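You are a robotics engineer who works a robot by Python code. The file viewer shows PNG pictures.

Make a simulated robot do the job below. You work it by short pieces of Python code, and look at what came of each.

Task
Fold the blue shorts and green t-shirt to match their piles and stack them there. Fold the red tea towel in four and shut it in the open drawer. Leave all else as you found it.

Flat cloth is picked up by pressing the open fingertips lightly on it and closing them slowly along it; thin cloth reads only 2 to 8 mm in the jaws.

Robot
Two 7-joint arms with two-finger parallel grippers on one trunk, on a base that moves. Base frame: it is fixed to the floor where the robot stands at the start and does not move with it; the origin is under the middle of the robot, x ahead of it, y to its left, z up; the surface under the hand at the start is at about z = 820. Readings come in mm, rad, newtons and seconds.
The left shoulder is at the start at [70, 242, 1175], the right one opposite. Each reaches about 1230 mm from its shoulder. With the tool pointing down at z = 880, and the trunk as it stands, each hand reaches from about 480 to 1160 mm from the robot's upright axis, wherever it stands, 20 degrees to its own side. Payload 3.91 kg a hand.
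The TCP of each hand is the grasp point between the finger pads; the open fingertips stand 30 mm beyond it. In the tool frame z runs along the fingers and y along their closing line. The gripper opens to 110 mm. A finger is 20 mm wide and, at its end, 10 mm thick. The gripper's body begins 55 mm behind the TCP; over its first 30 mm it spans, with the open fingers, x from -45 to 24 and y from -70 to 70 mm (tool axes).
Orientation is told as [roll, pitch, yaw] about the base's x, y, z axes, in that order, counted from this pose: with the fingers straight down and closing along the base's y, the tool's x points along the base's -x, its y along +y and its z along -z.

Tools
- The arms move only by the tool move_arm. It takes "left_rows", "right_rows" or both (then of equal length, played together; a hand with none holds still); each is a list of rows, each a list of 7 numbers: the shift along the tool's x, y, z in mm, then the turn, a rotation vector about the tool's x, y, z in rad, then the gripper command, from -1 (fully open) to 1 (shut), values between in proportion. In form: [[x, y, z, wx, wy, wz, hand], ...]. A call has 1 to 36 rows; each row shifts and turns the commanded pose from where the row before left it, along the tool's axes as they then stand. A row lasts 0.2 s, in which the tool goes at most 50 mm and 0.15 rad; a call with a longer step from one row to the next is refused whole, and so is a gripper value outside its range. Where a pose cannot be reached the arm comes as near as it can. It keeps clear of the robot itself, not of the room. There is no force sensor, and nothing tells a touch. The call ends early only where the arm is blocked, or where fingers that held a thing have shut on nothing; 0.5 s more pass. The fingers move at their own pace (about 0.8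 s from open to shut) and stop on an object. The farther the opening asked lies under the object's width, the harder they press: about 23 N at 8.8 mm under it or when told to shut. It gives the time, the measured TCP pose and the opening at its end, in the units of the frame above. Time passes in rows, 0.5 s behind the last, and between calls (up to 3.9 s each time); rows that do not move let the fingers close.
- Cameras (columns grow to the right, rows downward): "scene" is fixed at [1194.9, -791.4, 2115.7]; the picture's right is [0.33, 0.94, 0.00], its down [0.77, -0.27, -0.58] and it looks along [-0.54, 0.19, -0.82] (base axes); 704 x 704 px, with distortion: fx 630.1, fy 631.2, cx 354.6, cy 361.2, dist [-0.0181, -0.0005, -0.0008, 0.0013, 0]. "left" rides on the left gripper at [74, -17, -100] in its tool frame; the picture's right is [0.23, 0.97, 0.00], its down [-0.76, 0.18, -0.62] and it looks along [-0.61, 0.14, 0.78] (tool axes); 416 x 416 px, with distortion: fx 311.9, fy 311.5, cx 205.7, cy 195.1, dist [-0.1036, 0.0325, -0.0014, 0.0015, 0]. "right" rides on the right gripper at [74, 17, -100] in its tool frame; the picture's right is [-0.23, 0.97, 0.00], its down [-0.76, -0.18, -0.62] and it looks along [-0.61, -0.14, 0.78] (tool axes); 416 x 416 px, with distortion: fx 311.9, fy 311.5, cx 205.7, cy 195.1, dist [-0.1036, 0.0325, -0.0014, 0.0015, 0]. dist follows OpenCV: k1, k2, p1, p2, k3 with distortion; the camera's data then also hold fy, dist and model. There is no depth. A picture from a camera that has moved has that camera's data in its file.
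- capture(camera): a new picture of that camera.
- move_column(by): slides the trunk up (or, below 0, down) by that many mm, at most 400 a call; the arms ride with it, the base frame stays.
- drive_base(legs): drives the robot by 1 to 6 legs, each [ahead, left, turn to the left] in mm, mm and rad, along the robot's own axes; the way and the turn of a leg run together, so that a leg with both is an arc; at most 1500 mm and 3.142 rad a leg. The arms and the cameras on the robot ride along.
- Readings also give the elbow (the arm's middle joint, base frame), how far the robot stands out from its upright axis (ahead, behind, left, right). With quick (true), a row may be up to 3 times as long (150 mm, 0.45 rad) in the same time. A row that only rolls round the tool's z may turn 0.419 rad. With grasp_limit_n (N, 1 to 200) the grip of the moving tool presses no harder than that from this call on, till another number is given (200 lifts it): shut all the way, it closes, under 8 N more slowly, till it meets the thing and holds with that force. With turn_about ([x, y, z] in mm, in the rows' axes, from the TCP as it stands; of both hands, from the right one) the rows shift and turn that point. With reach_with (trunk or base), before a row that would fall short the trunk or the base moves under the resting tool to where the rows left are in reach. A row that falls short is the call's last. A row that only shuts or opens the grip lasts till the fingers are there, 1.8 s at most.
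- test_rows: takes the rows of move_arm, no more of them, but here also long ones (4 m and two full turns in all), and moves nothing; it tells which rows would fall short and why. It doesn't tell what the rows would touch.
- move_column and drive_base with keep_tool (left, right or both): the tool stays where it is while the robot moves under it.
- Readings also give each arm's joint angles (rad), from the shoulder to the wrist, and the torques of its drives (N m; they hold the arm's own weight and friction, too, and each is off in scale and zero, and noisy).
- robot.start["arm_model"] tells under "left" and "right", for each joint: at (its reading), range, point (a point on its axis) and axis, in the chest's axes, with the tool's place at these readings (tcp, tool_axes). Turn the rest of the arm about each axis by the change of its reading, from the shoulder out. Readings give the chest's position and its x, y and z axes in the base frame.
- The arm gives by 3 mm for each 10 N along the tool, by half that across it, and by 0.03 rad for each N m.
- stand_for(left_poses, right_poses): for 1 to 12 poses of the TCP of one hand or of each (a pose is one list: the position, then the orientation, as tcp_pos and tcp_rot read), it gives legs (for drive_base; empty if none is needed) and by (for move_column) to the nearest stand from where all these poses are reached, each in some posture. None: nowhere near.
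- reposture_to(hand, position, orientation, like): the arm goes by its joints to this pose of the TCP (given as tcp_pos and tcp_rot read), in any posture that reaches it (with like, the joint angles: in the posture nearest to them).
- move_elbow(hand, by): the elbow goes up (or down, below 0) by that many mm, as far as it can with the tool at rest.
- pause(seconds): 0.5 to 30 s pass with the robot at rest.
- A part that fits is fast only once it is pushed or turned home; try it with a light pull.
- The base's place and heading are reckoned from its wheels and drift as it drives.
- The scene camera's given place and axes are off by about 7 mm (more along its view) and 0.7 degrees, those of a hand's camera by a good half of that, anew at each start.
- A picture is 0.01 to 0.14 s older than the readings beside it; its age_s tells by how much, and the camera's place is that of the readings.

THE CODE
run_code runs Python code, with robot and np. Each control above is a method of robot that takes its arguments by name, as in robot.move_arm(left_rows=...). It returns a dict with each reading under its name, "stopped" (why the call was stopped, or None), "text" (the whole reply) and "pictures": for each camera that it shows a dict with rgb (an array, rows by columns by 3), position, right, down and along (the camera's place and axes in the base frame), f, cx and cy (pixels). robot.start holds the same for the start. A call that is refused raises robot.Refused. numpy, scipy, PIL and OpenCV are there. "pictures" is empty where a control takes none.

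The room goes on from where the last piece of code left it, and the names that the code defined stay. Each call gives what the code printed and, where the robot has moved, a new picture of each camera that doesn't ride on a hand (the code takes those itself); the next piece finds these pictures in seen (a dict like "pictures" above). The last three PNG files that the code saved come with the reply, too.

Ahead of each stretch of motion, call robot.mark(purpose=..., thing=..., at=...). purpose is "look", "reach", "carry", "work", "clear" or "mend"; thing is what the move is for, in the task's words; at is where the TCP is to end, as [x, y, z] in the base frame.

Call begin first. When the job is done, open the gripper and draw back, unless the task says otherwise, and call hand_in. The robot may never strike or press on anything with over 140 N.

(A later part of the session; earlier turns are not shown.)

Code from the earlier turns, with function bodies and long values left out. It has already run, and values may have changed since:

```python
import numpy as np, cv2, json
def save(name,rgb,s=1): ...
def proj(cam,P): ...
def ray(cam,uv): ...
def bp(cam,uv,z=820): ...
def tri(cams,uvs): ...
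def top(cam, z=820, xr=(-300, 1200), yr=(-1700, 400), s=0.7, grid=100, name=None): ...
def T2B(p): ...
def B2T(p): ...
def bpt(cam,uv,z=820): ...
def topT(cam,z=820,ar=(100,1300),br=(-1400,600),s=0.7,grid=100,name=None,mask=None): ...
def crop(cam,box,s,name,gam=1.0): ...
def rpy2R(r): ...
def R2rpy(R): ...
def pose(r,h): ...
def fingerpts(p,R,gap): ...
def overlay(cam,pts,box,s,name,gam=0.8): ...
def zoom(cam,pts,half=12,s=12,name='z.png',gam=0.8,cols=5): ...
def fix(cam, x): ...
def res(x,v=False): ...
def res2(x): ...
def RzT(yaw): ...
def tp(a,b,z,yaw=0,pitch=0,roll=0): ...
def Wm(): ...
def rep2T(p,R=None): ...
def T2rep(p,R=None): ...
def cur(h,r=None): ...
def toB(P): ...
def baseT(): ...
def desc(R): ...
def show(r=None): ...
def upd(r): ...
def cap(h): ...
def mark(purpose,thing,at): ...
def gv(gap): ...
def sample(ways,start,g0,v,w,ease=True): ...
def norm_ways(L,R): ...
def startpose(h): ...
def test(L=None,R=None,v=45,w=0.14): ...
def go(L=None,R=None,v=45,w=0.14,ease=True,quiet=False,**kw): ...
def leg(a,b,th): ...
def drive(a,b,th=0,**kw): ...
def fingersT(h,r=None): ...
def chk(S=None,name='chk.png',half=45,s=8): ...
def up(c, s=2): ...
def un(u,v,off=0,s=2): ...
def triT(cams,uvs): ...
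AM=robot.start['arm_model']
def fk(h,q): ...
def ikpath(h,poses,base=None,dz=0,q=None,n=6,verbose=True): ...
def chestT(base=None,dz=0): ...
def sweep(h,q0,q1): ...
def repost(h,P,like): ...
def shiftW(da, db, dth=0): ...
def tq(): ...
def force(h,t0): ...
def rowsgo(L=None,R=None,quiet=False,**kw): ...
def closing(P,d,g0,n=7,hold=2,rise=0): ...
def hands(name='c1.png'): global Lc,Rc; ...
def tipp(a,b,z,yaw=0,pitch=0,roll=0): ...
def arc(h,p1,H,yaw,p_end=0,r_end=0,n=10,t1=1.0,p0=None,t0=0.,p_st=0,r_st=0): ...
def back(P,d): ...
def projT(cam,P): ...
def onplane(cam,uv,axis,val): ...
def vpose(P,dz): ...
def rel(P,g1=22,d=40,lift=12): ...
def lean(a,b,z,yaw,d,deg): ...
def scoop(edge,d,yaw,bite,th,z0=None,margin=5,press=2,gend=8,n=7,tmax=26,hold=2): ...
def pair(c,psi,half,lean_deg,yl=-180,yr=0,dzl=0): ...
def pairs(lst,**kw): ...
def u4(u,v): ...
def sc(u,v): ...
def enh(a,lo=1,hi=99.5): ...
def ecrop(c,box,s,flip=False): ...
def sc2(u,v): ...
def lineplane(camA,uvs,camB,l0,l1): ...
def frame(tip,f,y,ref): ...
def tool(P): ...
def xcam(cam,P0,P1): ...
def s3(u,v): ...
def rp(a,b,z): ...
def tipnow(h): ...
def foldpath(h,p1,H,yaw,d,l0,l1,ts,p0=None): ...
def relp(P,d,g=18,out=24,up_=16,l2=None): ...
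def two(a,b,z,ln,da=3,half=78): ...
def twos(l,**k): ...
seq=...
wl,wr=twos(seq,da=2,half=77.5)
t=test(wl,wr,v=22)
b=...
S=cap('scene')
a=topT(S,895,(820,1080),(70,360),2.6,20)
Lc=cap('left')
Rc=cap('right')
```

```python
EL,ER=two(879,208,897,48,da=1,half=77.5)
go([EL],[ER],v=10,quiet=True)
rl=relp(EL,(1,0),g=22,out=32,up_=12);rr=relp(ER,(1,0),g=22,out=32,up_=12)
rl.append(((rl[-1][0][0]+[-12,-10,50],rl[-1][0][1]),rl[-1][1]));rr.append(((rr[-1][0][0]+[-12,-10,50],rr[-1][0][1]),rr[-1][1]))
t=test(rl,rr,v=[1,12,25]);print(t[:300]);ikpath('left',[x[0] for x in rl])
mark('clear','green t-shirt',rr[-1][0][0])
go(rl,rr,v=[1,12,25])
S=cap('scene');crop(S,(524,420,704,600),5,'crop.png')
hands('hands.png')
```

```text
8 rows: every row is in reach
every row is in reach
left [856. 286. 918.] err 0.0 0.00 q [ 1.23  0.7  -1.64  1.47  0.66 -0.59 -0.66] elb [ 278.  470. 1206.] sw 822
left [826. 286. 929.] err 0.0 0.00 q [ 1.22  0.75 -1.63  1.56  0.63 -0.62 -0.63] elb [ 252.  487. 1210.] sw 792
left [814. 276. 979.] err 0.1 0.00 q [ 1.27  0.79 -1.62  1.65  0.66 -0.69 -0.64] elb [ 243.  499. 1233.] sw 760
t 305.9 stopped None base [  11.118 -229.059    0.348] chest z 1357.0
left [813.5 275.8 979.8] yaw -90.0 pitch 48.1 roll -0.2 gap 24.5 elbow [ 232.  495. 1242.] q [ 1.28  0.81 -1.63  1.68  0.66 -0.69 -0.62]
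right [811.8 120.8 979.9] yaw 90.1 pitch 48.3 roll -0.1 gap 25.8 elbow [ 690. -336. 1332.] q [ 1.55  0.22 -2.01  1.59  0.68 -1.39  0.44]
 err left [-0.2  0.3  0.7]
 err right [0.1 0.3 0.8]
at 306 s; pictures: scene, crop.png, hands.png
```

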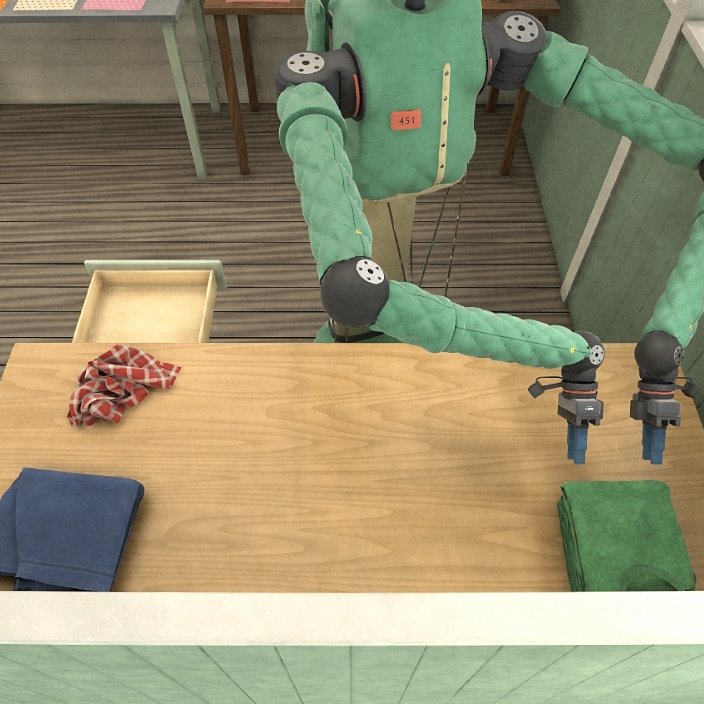

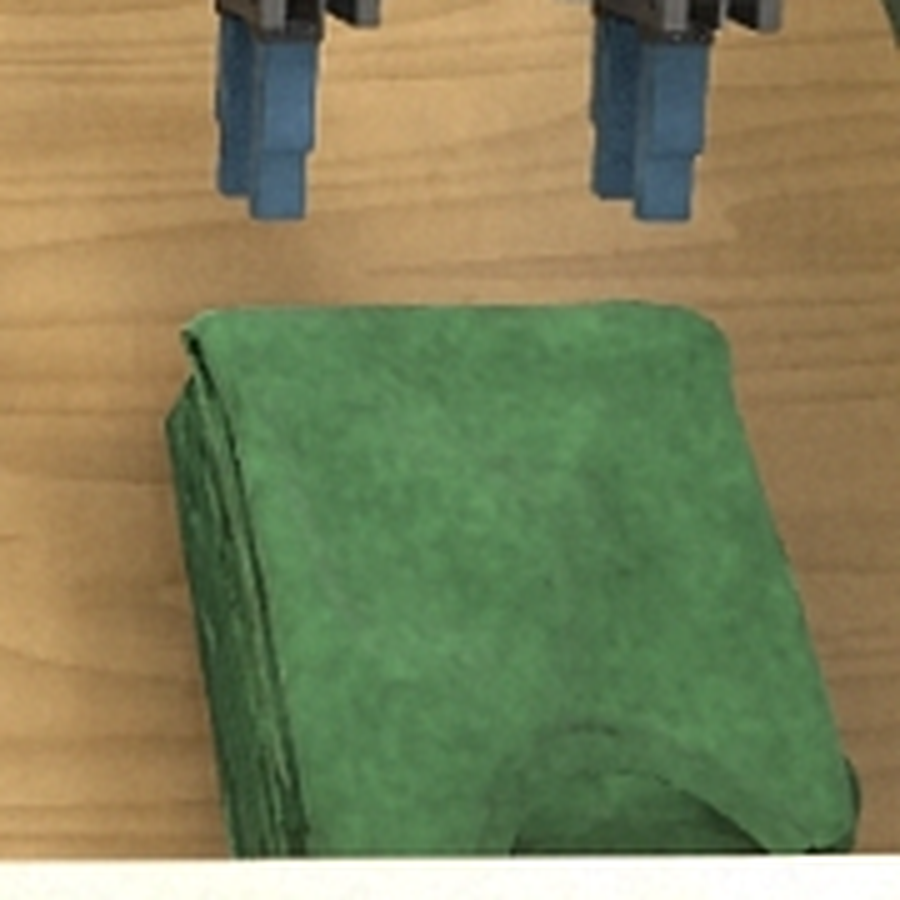

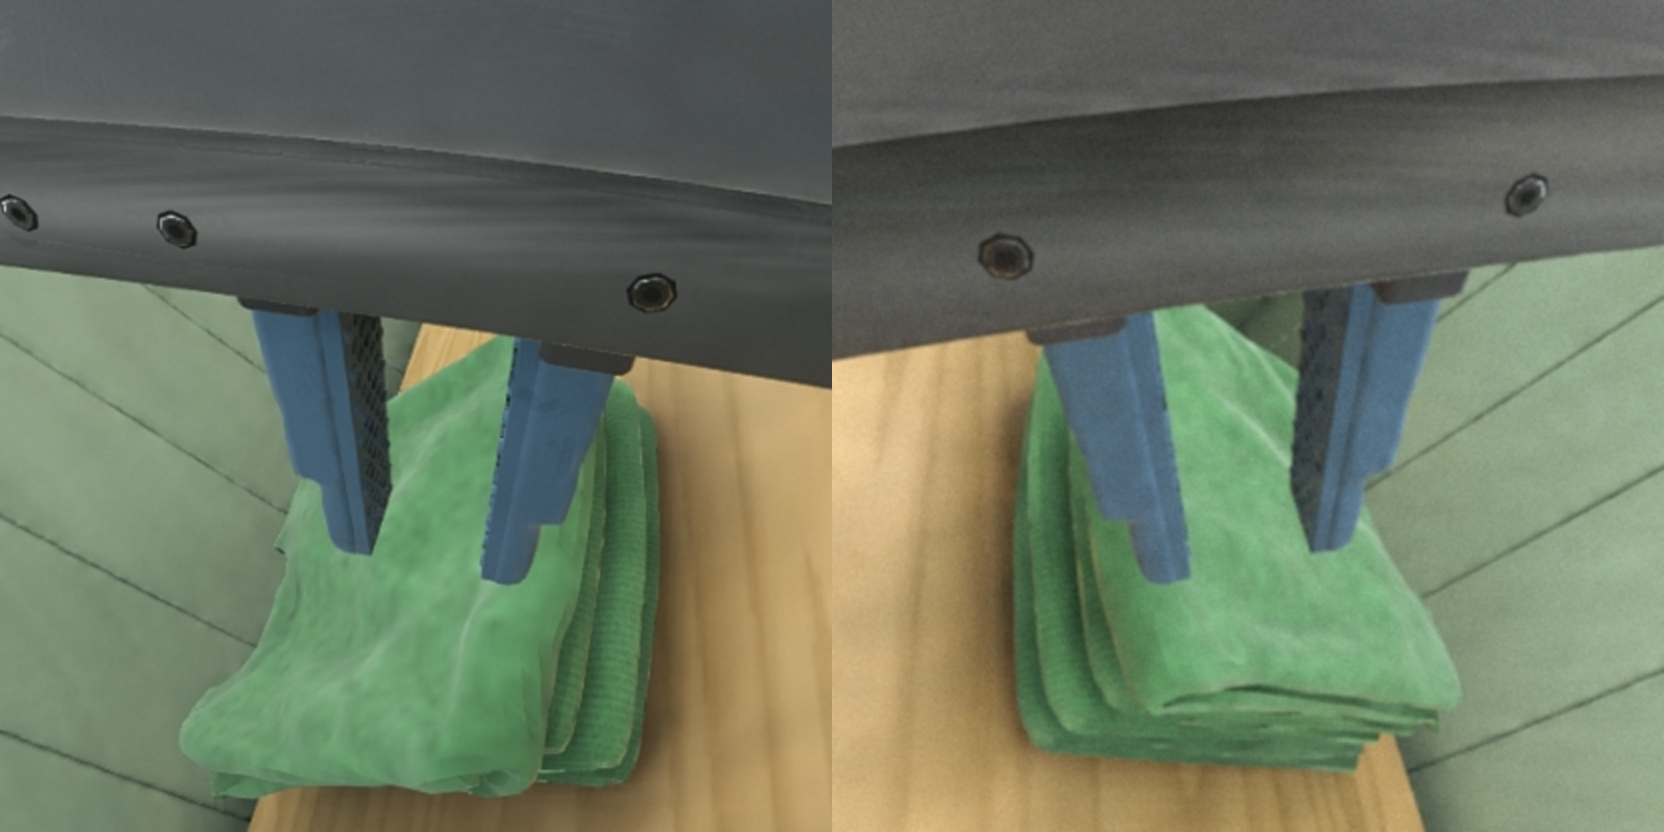

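```python
ims=[cap('scene') for _ in range(6)]
S=dict(ims[-1]);S['rgb']=np.mean([x['rgb'].astype(float) for x in ims],0).round().astype(np.uint8)
Savg=S
crop(S,(55,330,195,440),9,'crop.png')
topT(S,835,(400,720),(-1080,-720),3,20,name='top.png')
crop(S,(60,240,240,360),6,'drawer.png')
```

```text
at 306 s; pictures: crop.png, top.png, drawer.png
```

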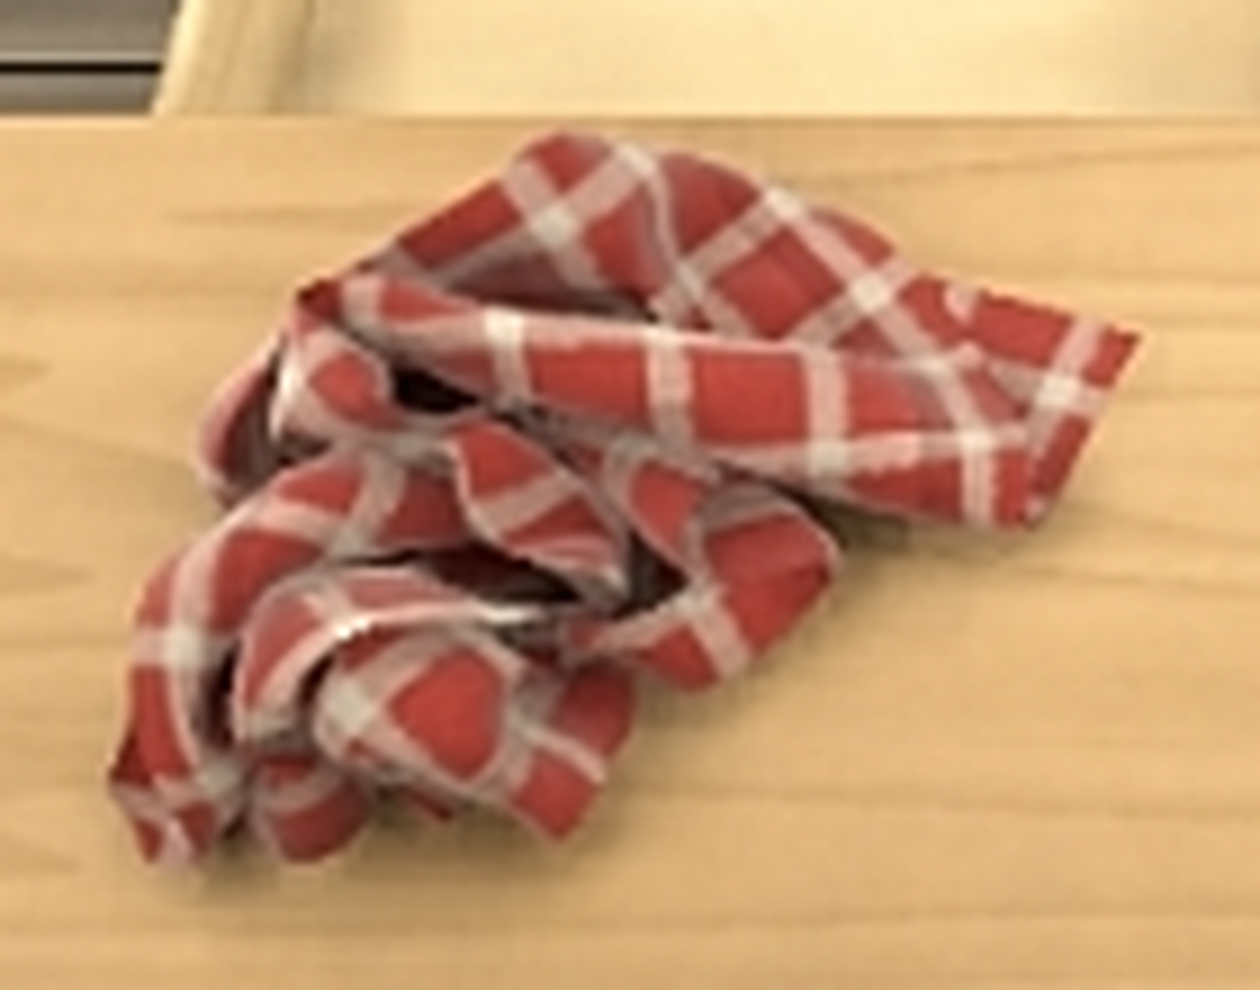

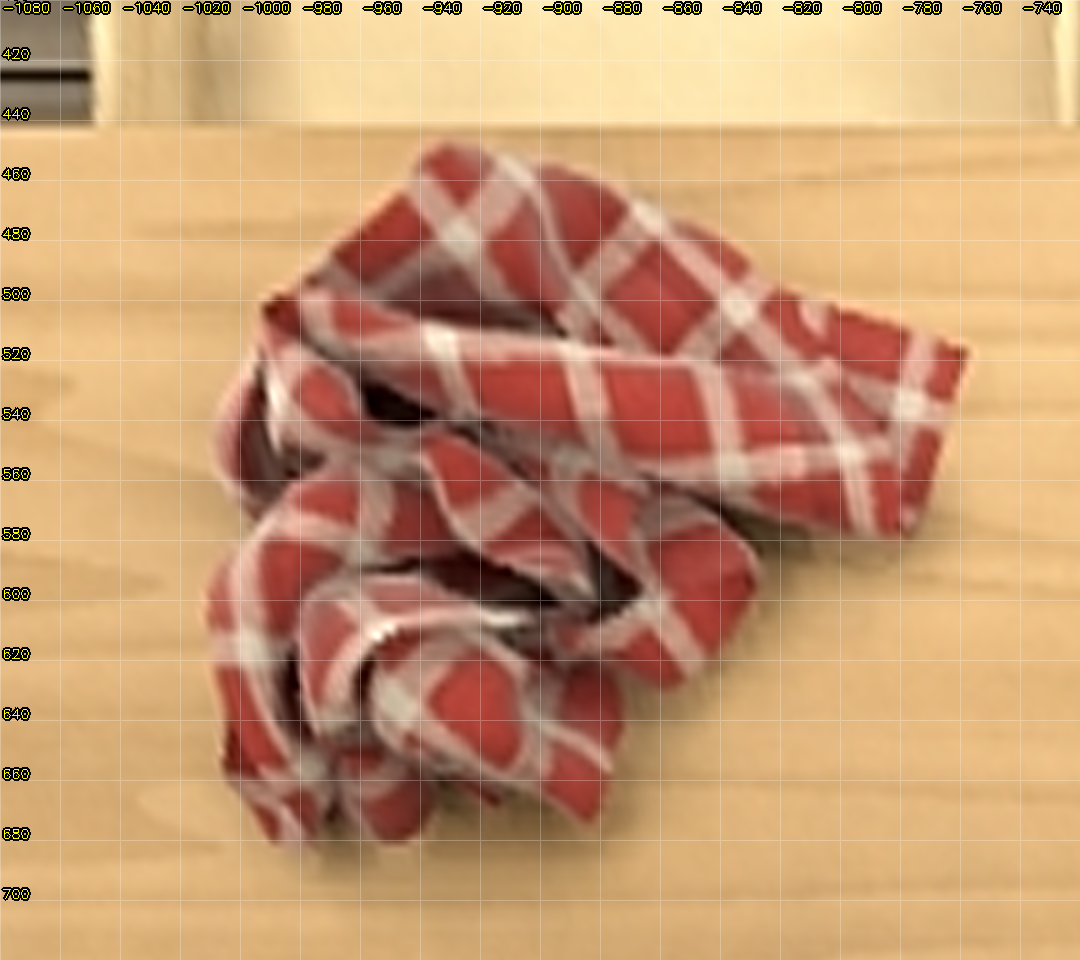

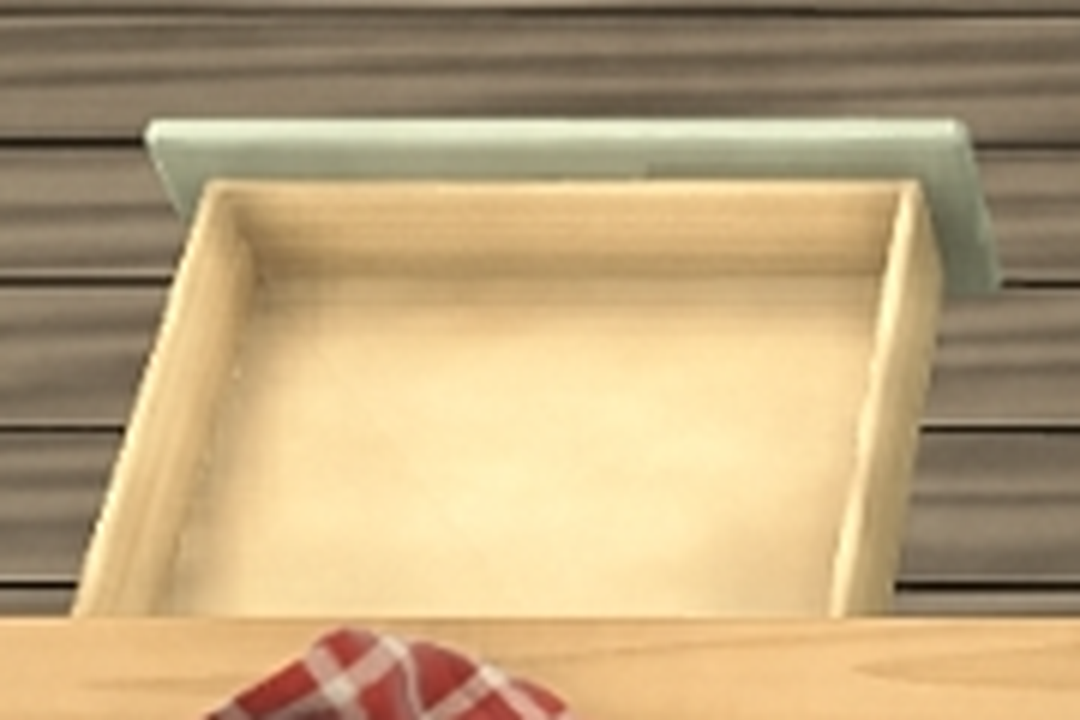

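```python
A0=onplane(Savg,[(55+1141/9-0.44,330+335/9-0.44)],2,823)[0];print(A0)
dA=np.array([0.46,-0.89])
PR,gR,rR=scoop(A0[:2],dA,27,32,1.3)
HR=vpose(PR,75)
mark('reach','red tea towel',HR[0])
drive(11,-330,0.0)
wr=[(tipp(700,-600,965,55,22,-3),gR),(HR,gR)]
t=test(None,wr,v=45);print(t[:300])
if 'short' not in t:
    go(None,wr,v=45)
    S=cap('scene');chk(S)
    Rc=cap('right');save('r.png',up(Rc))
    topT(Rc,823,(440,620),(-880,-700),5,20,name='e.png')
```

```text
[ 508.3 -761.1  823. ]
t 308.1 stopped None base [ 9.4780e+00 -3.3059e+02 -7.0000e-03] chest z 1357.0
left [ 938.9 -135.1  980. ] yaw -118.9 pitch 44.2 roll -21.3 gap 24.5 elbow [ 470.  272. 1242.] q [ 1.28  0.81 -1.63  1.68  0.66 -0.69 -0.62]
right [ 883.2 -279.8  979.9] yaw 61.0 pitch 44.3 roll -21.3 gap 25.8 elbow [ 612. -666. 1332.] q [ 1.55  0.22 -2.01  1.59  0.68 -1.39  0.44]
15 rows: every row is in reach
every row is in reach
t 311.6 stopped None base [ 9.50500e+00 -3.30368e+02 -7.00000e-03] chest z 1363.4
left [ 939.3 -136.4  979.8] yaw -118.9 pitch 44.2 roll -21.2 gap 24.5 elbow [ 471.  270. 1245.] q [ 1.28  0.8  -1.63  1.66  0.66 -0.67 -0.62]
right [ 514.7 -773.5  922.1] yaw 26.9 pitch 0.9 roll -1.5 gap 36.8 elbow [  203. -1102.  1339.] q [ 1.52  1.39 -2.09  2.23  1.16 -1.14  0.46]
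 err right [ 0.6 -1.2 -1.6]
left 408 477
right 124 307
at 312 s; pictures: scene, chk.png, r.png, e.png
```

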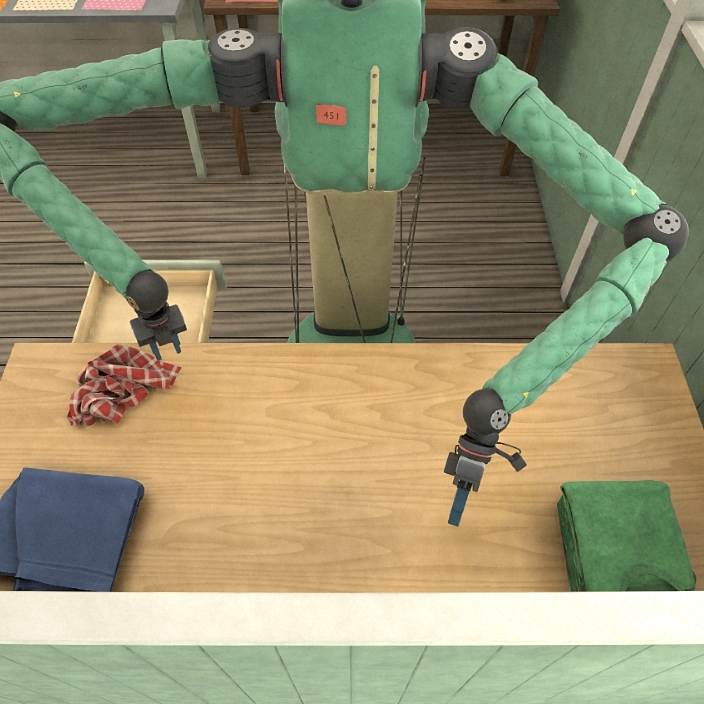

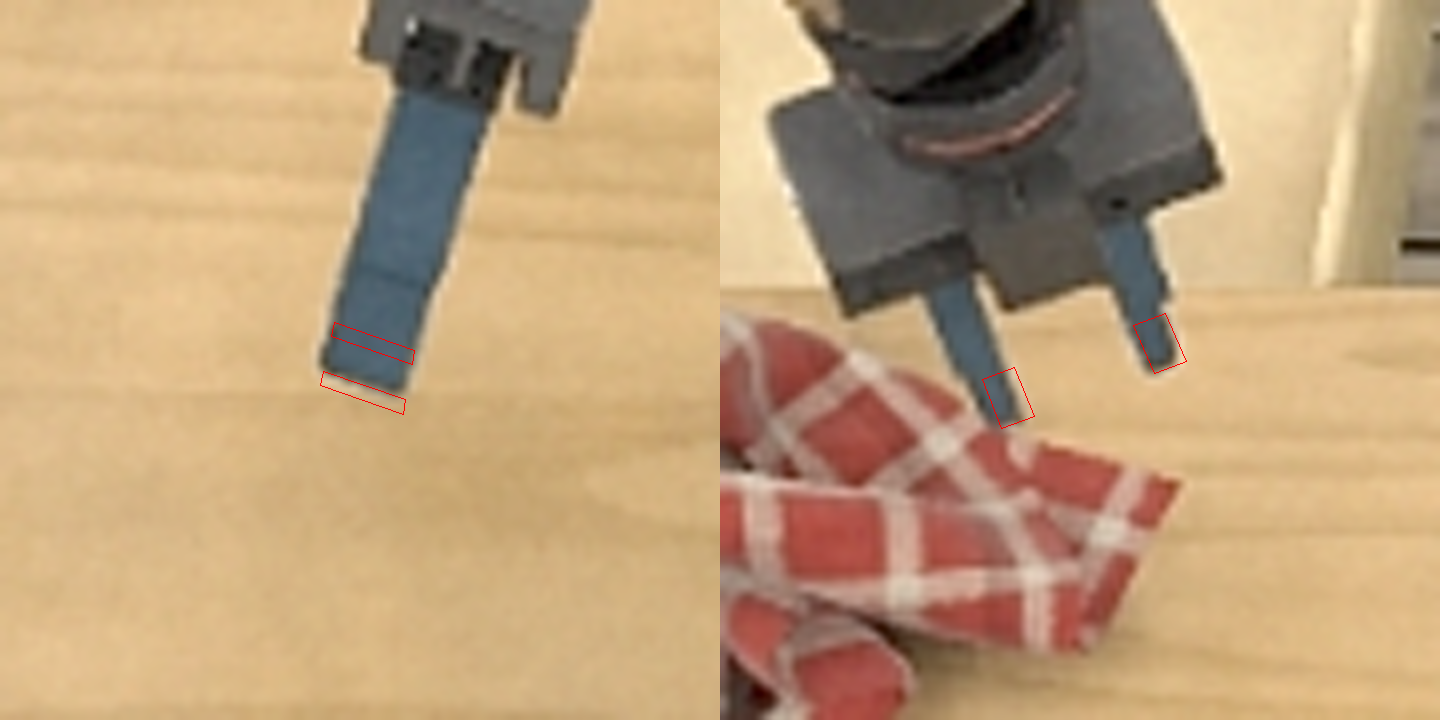

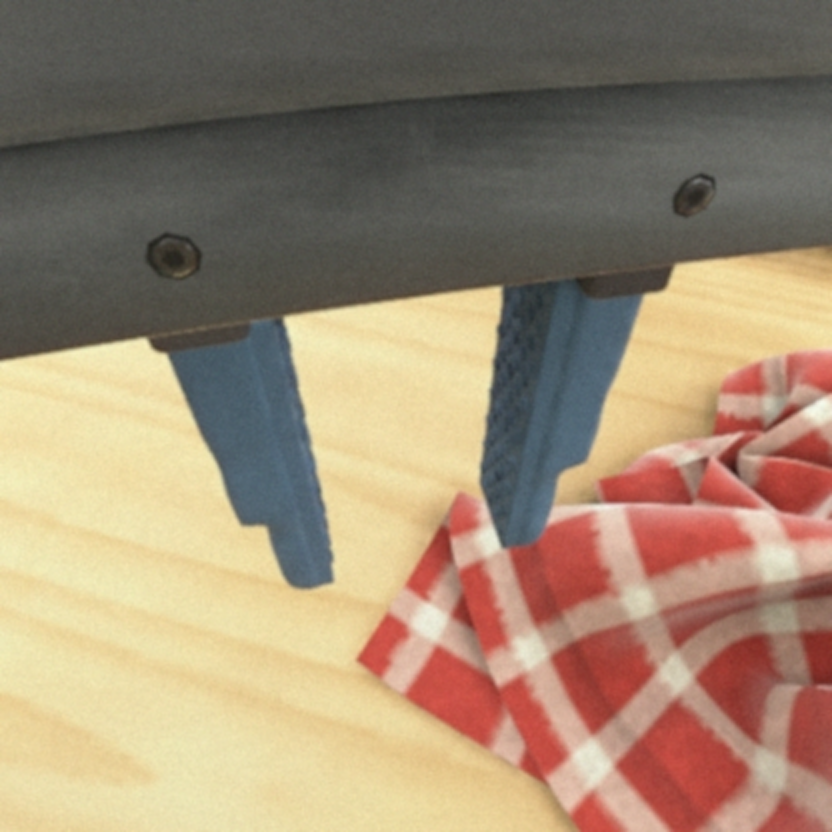

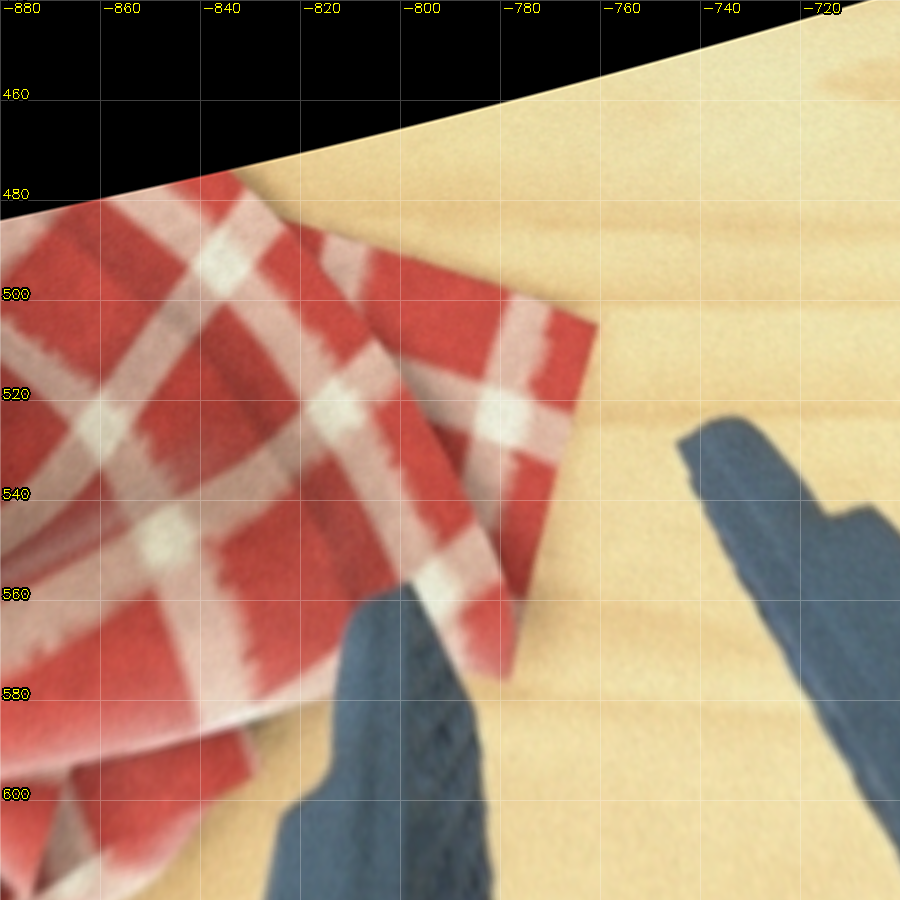

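```python
dA=np.array([0.48,-0.88])
PR,gR,rR=scoop((504.5,-760),dA,28,28,1.3,press=2.2,gend=6)
mark('reach','red tea towel',PR[0])
go(None,[(vpose(PR,14),gR),PR],v=[22,8],quiet=True)
rowsgo(None,rR)
Rc=cap('right');save('r.png',up(Rc))
```

```text
t 315.2 stopped None base [ 9.50500e+00 -3.30368e+02 -7.00000e-03] chest z 1364.9
left [ 938.5 -136.3  980.6] yaw -118.9 pitch 44.2 roll -21.2 gap 24.5 elbow [ 471.  270. 1246.] q [ 1.27  0.8  -1.63  1.66  0.66 -0.67 -0.62]
right [ 515.3 -779.3  851.2] yaw 27.8 pitch 3.0 roll -5.1 gap 2.0 elbow [  239. -1090.  1321.] q [ 1.42  1.31 -2.14  2.15  0.98 -1.06  0.56]
at 315 s; pictures: scene, r.png
```

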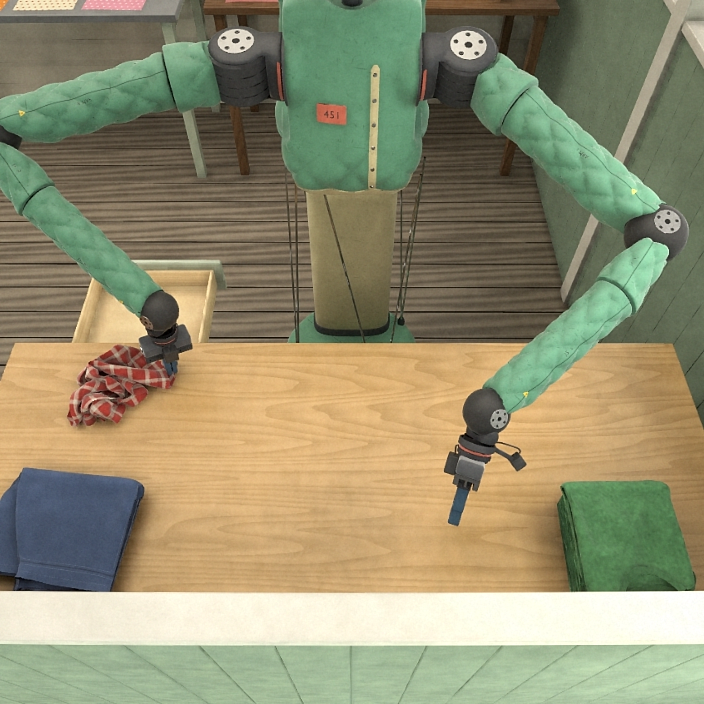

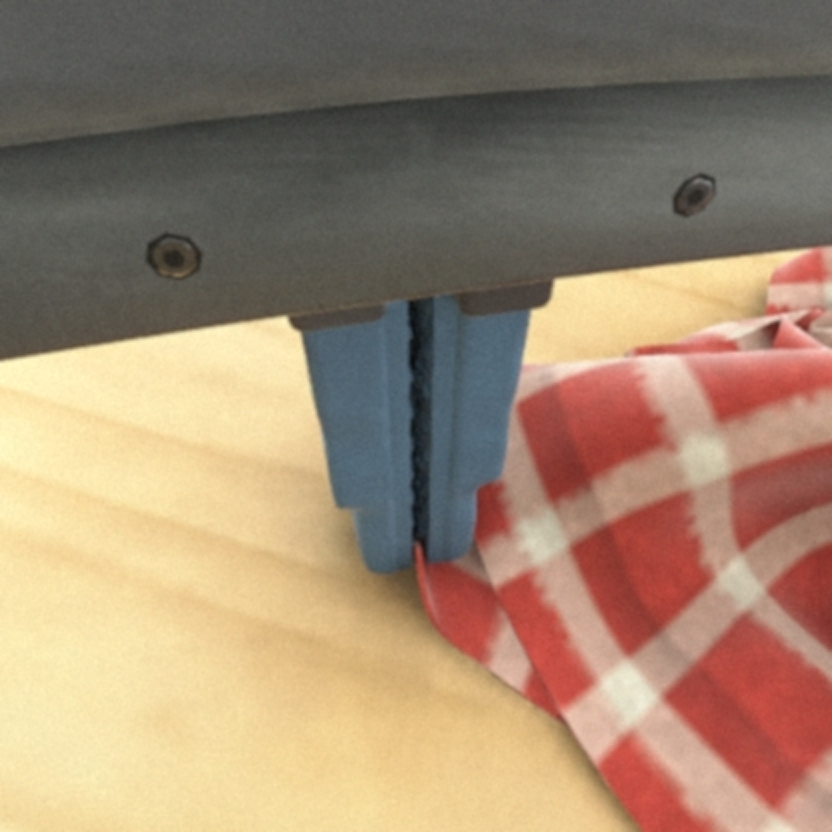

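```python
wr=[tipp(530,-765,900,30,3,-3),tipp(590,-690,1080,48,3,10),tipp(670,-570,1300,72,0,30),tipp(720,-460,1500,90,0,50)]
wl=[(tipp(925,-145,975,-115,38,-25),gv(30)),(tipp(870,-145,1000,-108,27,-35),gv(35)),(tipp(790,-148,1040,-98,13,-48),gv(40)),(tipp(720,-150,1080,-90,0,-60),gv(44))]
t=test(wl,wr,v=40);print(t[:500])
ikpath('left',[w[0] for w in wl]);ikpath('right',wr)
```

```text
21 rows: every row is in reach
every row is in reach
left [ 907. -135.  996.] err 0.1 0.00 q [ 1.3   0.84 -1.64  1.7   0.88 -0.66 -0.67] elb [ 463.  286. 1258.] sw 743
left [ 856. -130. 1022.] err 0.0 0.00 q [ 1.33  0.92 -1.64  1.77  1.33 -0.6  -0.83] elb [ 433.  319. 1276.] sw 718
left [ 783. -126. 1060.] err 0.0 0.00 q [ 1.27  1.03 -1.53  1.85  1.89 -0.66 -1.06] elb [ 387.  354. 1273.] sw 688
left [ 720. -124. 1095.] err 0.0 0.00 q [ 1.18  1.09 -1.42  1.89  2.3  -0.82 -1.22] elb [ 353.  373. 1260.] sw 672
right [ 528. -763.  930.] err 0.2 0.00 q [ 1.52  1.35 -2.09  2.21  1.13 -1.15  0.44] elb [  226. -1093.  1343.] sw 535
right [ 588. -695. 1110.] err 0.0 0.00 q [ 1.74  1.32 -1.91  2.23  1.57 -1.23  0.04] elb [  242. -1088.  1383.] sw 528
right [ 670. -585. 1326.] err 0.0 0.00 q [ 1.86  1.13 -1.68  2.03  2.09 -1.25 -0.4 ] elb [  331. -1045.  1441.] sw 613
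right [ 720. -483. 1519.] err 0.0 0.00 q [ 1.89  0.93 -1.45  1.82  2.38 -1.17 -0.67] elb [ 409. -986. 1481.] sw 699
at 315 s; pictures: scene
```

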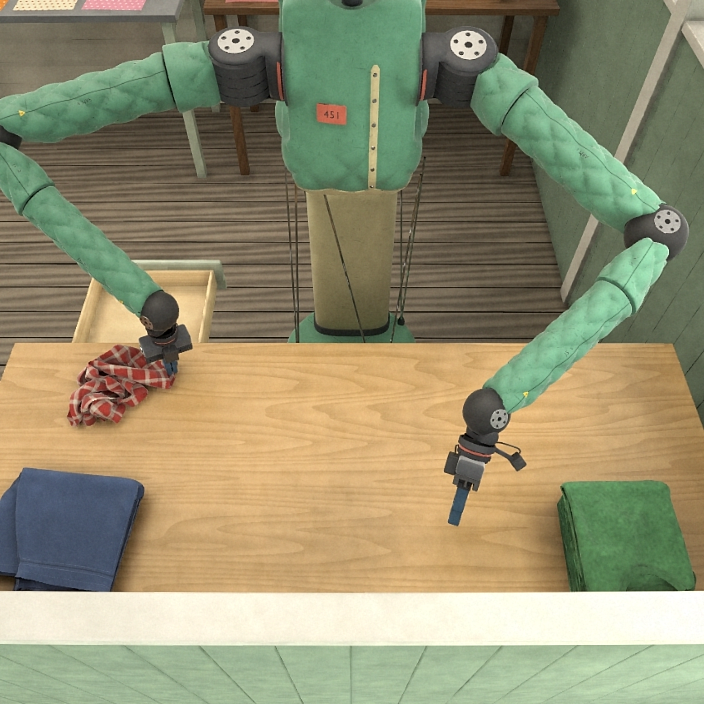

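```python
mark('carry','red tea towel',wr[-1][0])
go(wl,wr,v=[25,40,40,40])
upd(robot.pause(seconds=1.5))
S=cap('scene');crop(S,(200,180,400,460),4,'crop.png')
hands('hands.png')
```

```text
t 320.8 stopped None base [ 9.50500e+00 -3.30368e+02 -7.00000e-03] chest z 1364.7
left [ 721.3 -122.9 1093.3] yaw -90.0 pitch -0.1 roll -60.0 gap 43.5 elbow [ 343.  374. 1262.] q [ 1.17  1.1  -1.4   1.91  2.29 -0.82 -1.22]
right [ 720.4 -484.6 1518.6] yaw 89.9 pitch 0.2 roll 50.0 gap 2.0 elbow [ 402. -993. 1481.] q [ 1.9   0.94 -1.44  1.84  2.37 -1.16 -0.65]
 err left [ 1.3  1.1 -1.7]
 err right [ 0.4 -1.6 -0.7]
at 325 s; pictures: scene, crop.png, hands.png
```

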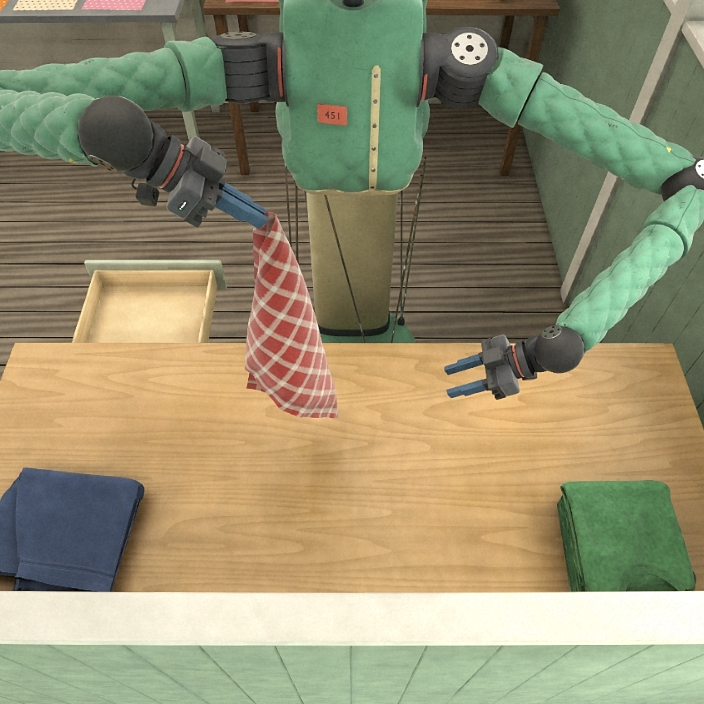

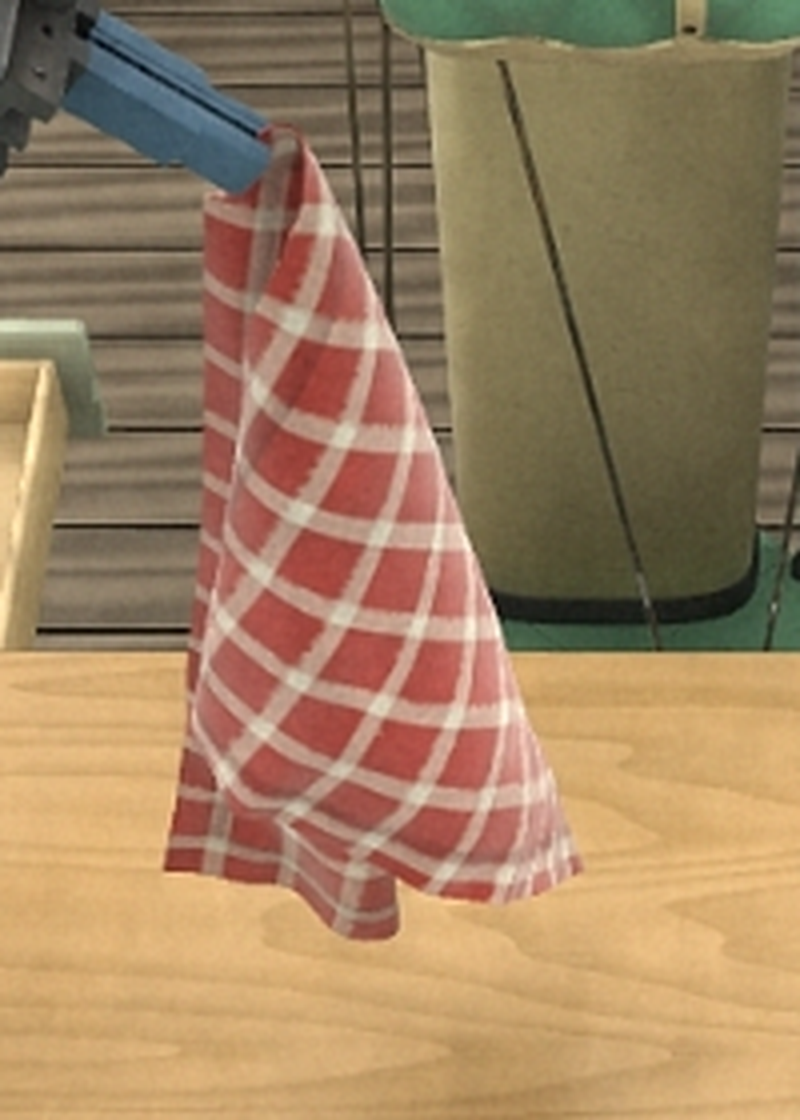

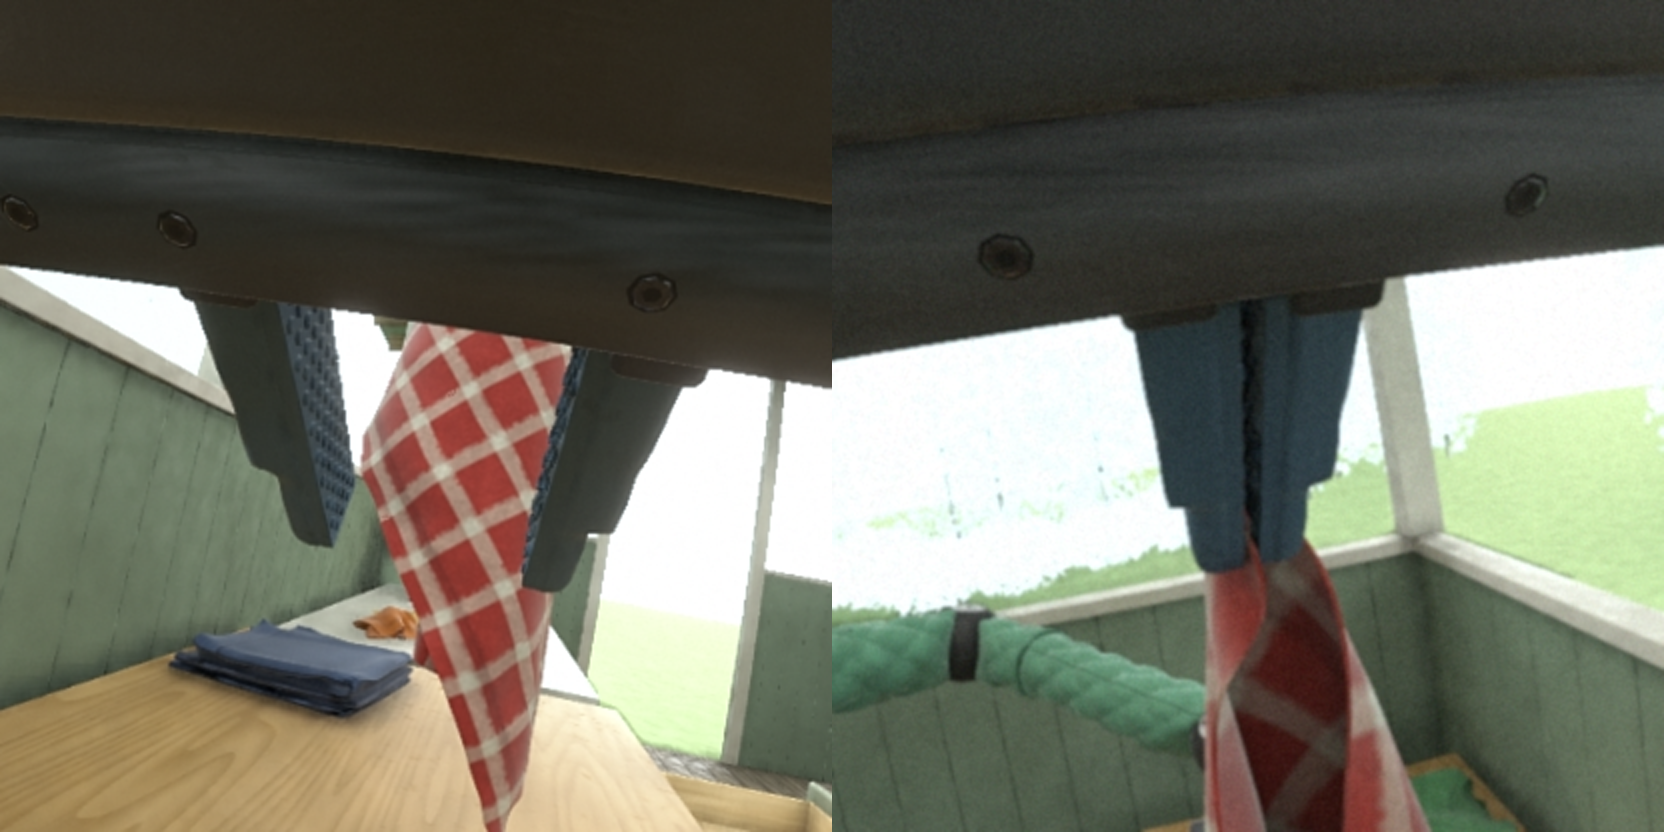

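```python
S=cap('scene');Lc=cap('left');Rc=cap('right')
crop(S,(235,330,345,430),9,'crop.png')
im=up(Lc);save('l.png',cv2.resize(im[300:832,330:620],None,fx=2,fy=2,interpolation=cv2.INTER_CUBIC))
```

```text
at 327 s; pictures: crop.png, l.png
```

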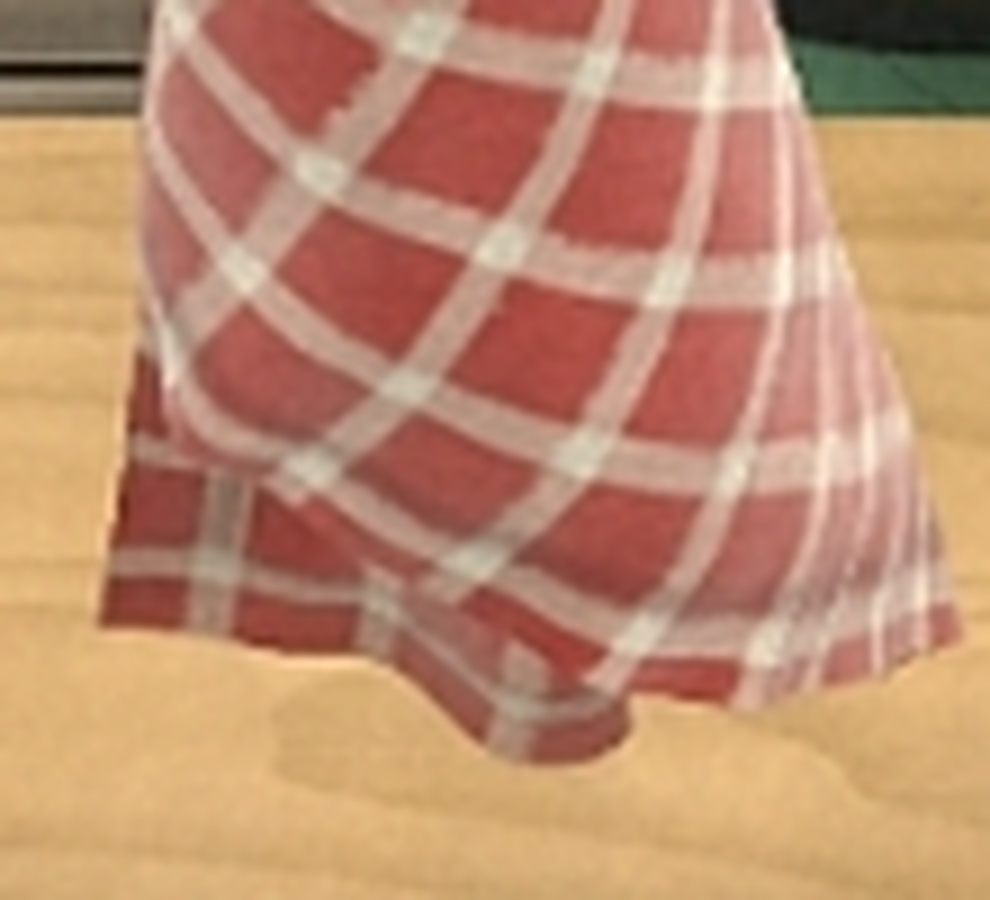

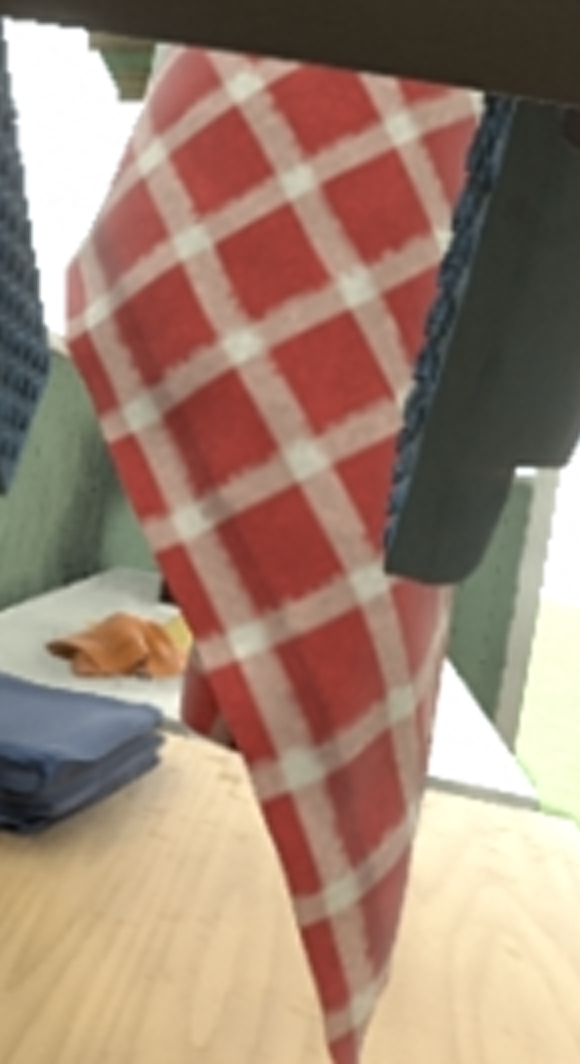

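```python
def sc(u,v,x0=235,y0=330,s=9): return (x0+(u+0.5)/s-0.5,y0+(v+0.5)/s-0.5)
def lc(u,v): return un(330+u/2,300+v/2)
A=tipnow('right');print(A)
print('fold',triT([S,Lc],[sc(560,765),lc(184,720)]))
print('C',triT([S,Lc],[sc(962,635),lc(345,1080)]))
print('cross',triT([S,Lc],[sc(640,635),lc(140,413)]),triT([S,Lc],[sc(640,635),lc(90,315)]),triT([S,Lc],[sc(640,635),lc(190,525)]))
for z in (960,990,1020,1050,1080):
    D=onplane(S,[sc(100,627)],2,z)[0];print('D',D,np.linalg.norm(D-A).round())
for z in (1100,1130,1160,1190):
    D=onplane(S,[sc(175,440)],2,z)[0];print('B',D,np.linalg.norm(D-A).round())
# stripes along the edge to D (crop 4x earlier)
```

```text
[ 720. -460. 1500.]
fold (array([ 739.3, -451.3,  986.8]), array([0., 0.]))
C (array([ 667.7, -359.9,  921. ]), array([2.8, 2.8]))
cross (array([ 770.5, -425.4, 1091. ]), array([2.3, 2.3])) (array([ 792.1, -422.4, 1122.1]), array([4.6, 4.6])) (array([ 747.6, -428.5, 1056.1]), array([0.9, 0.9]))
D [ 686.  -565.5  960. ] 551.0
D [ 704.3 -559.7  990. ] 520.0
D [ 722.6 -553.9 1020. ] 489.0
D [ 740.9 -548.1 1050. ] 459.0
D [ 759.2 -542.3 1080. ] 430.0
B [ 724.5 -526.8 1100. ] 406.0
B [ 744.2 -521.3 1130. ] 376.0
B [ 763.9 -515.9 1160. ] 347.0
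B [ 783.6 -510.4 1190. ] 320.0
at 327 s; pictures: none, as the robot has not moved
```

```python
def rotd(v,deg):
    t=np.radians(deg);return np.array([v[0]*np.cos(t)-v[1]*np.sin(t),v[0]*np.sin(t)+v[1]*np.cos(t)])
def RA(p,rot,ln=50): return lean(p[0],p[1],p[2],90+rot,rotd((0,1),rot),ln)
def LD(p,rot,ln=90): return lean(p[0],p[1],p[2],-90+rot,rotd((0,-1),rot),ln)
wr=[RA((765,-450,1500),-40),RA((815,-435,1500),-80),RA((860,-420,1500),-120)]
wl=[LD((690,-180,1065),20,70),LD((660,-235,1040),40,80),LD((655,-300,1020),60,88)]
t=test(wl,wr,v=40);print(t[:600])
qL=ikpath('left',wl);qR=ikpath('right',wr)
print(np.array(AM['right']['range']))
# later poses
wr2=[RA((830,-470,1400),-140,35),RA((800,-540,1300),-165,10),RA((780,-570,1230),-180,-15),lean(700,-570,1050,-90,(1,0),10),lean(640,-570,1000,-90,(1,0),0),lean(740,-570,835,-90,(1,0),-45)]
wl2=[LD((777,-372,1020),60,88),LD((740,-290,1100),40,70),LD((770,-170,1190),15,40),LD((780,-110,1230),0,15),lean(700,-110,1050,-90,(1,0),10),lean(640,-110,1000,-90,(1,0),0),lean(740,-110,835,-90,(1,0),-45)]
ikpath('left',wl2,q=qL);ikpath('right',wr2,q=qR)
```

```text
16 rows: every row is in reach
every row is in reach
left [ 680. -154. 1075.] err 0.0 0.00 q [ 1.08  1.16 -1.45  2.09  2.2  -0.3  -1.04] elb [ 312.  394. 1247.] sw 587
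left [ 641. -212. 1045.] err 0.0 0.00 q [ 1.41  1.04 -2.06  2.24  2.24  0.51 -1.01] elb [ 387.  361. 1296.] sw 521
left [ 629. -285. 1021.] err 0.0 0.00 q [ 1.24  0.79 -2.02  2.25  2.37  1.13 -1.21] elb [ 465.  274. 1216.] sw 518
right [ 750. -468. 1519.] err 0.0 0.00 q [ 2.11  0.94 -1.69  1.97  1.82 -0.88  0.22] elb [ 380. -985. 1544.] sw 638
right [ 792. -439. 1519.] err 0.0 0.00 q [ 2.26  0.73 -1.87  1.97  1.32 -1.11  1.17] elb [ 414. -906. 1631.] sw 639
right [ 840. -409. 1519.] err 0.0 0.00 q [ 2.28  0.44 -1.96  1.74  1.32 -1.54  1.72] elb [ 470. -771. 1686.] sw 728
[[-1.15192  2.96706]
 [-0.40143  2.56563]
 [-2.56563  2.56563]
 [ 0.03491  2.51327]
 [-2.86234  2.86234]
 [-2.00713  2.00713]
 [-3.00197  3.00197]]
left [ 751. -357. 1021.] err 0.0 0.00 q [ 1.29  0.62 -1.94  1.99  2.49  1.02 -1.16] elb [ 528.  195. 1222.] sw 629
left [ 722. -268. 1110.] err 0.0 0.00 q [ 1.76  0.82 -2.21  2.16  2.77  0.46 -1.18] elb [ 476.  289. 1413.] sw 557
left [ 765. -151. 1213.] err 0.0 0.00 q [ 2.3   0.74 -2.57  1.94  2.66 -0.47 -1.03] elb [ 420.  262. 1614.] sw 650
left [ 780. -102. 1259.] err 0.0 0.00 q [ 2.38  0.63 -2.57  1.82  2.39 -0.91 -0.99] elb [ 422.  218. 1664.] sw 699
left [ 695. -110. 1080.] err 0.0 0.00 q [ 2.18  0.64 -2.57  2.1   1.54 -0.79 -0.27] elb [ 472.  220. 1592.] sw 585
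left [ 640. -110. 1030.] err 0.1 0.00 q [ 2.1   0.65 -2.57  2.12  1.64 -0.82 -0.33] elb [ 486.  225. 1559.] sw 573
left [ 761. -110.  856.] err 0.0 0.00 q [ 1.62  0.33 -2.56  1.23  2.53 -1.4  -1.17] elb [ 606.   67. 1359.] sw 892
right [ 819. -457. 1425.] err 0.0 0.00 q [ 2.19  0.49 -1.98  1.74  1.53 -1.65  1.98] elb [ 489. -797. 1641.] sw 728
right [ 799. -535. 1330.] err 0.0 0.00 q [ 2.05  0.69 -1.94  1.74  1.79 -1.57  2.27] elb [ 475. -889. 1558.] sw 727
right [ 780. -578. 1259.] err 0.0 0.00 q [ 1.91  0.91 -1.87  1.8   1.94 -1.29  2.39] elb [ 423. -976. 1477.] sw 705
right [ 695. -570. 1080.] err 0.0 0.00 q [ 1.82  0.91 -2.08  2.09  1.38 -1.15  2.77] elb [ 429. -978. 1439.] sw 589
right [ 640. -570. 1030.] err 0.1 0.00 q [ 1.77  0.91 -2.12  2.11  1.47 -1.17  2.75] elb [ 432. -980. 1419.] sw 577
right [ 761. -570.  856.] err 0.0 0.00 q [ 1.42  0.51 -2.1   1.22  2.14 -1.6   2.13] elb [ 560. -808. 1276.] sw 897
at 327 s; pictures: scene
```

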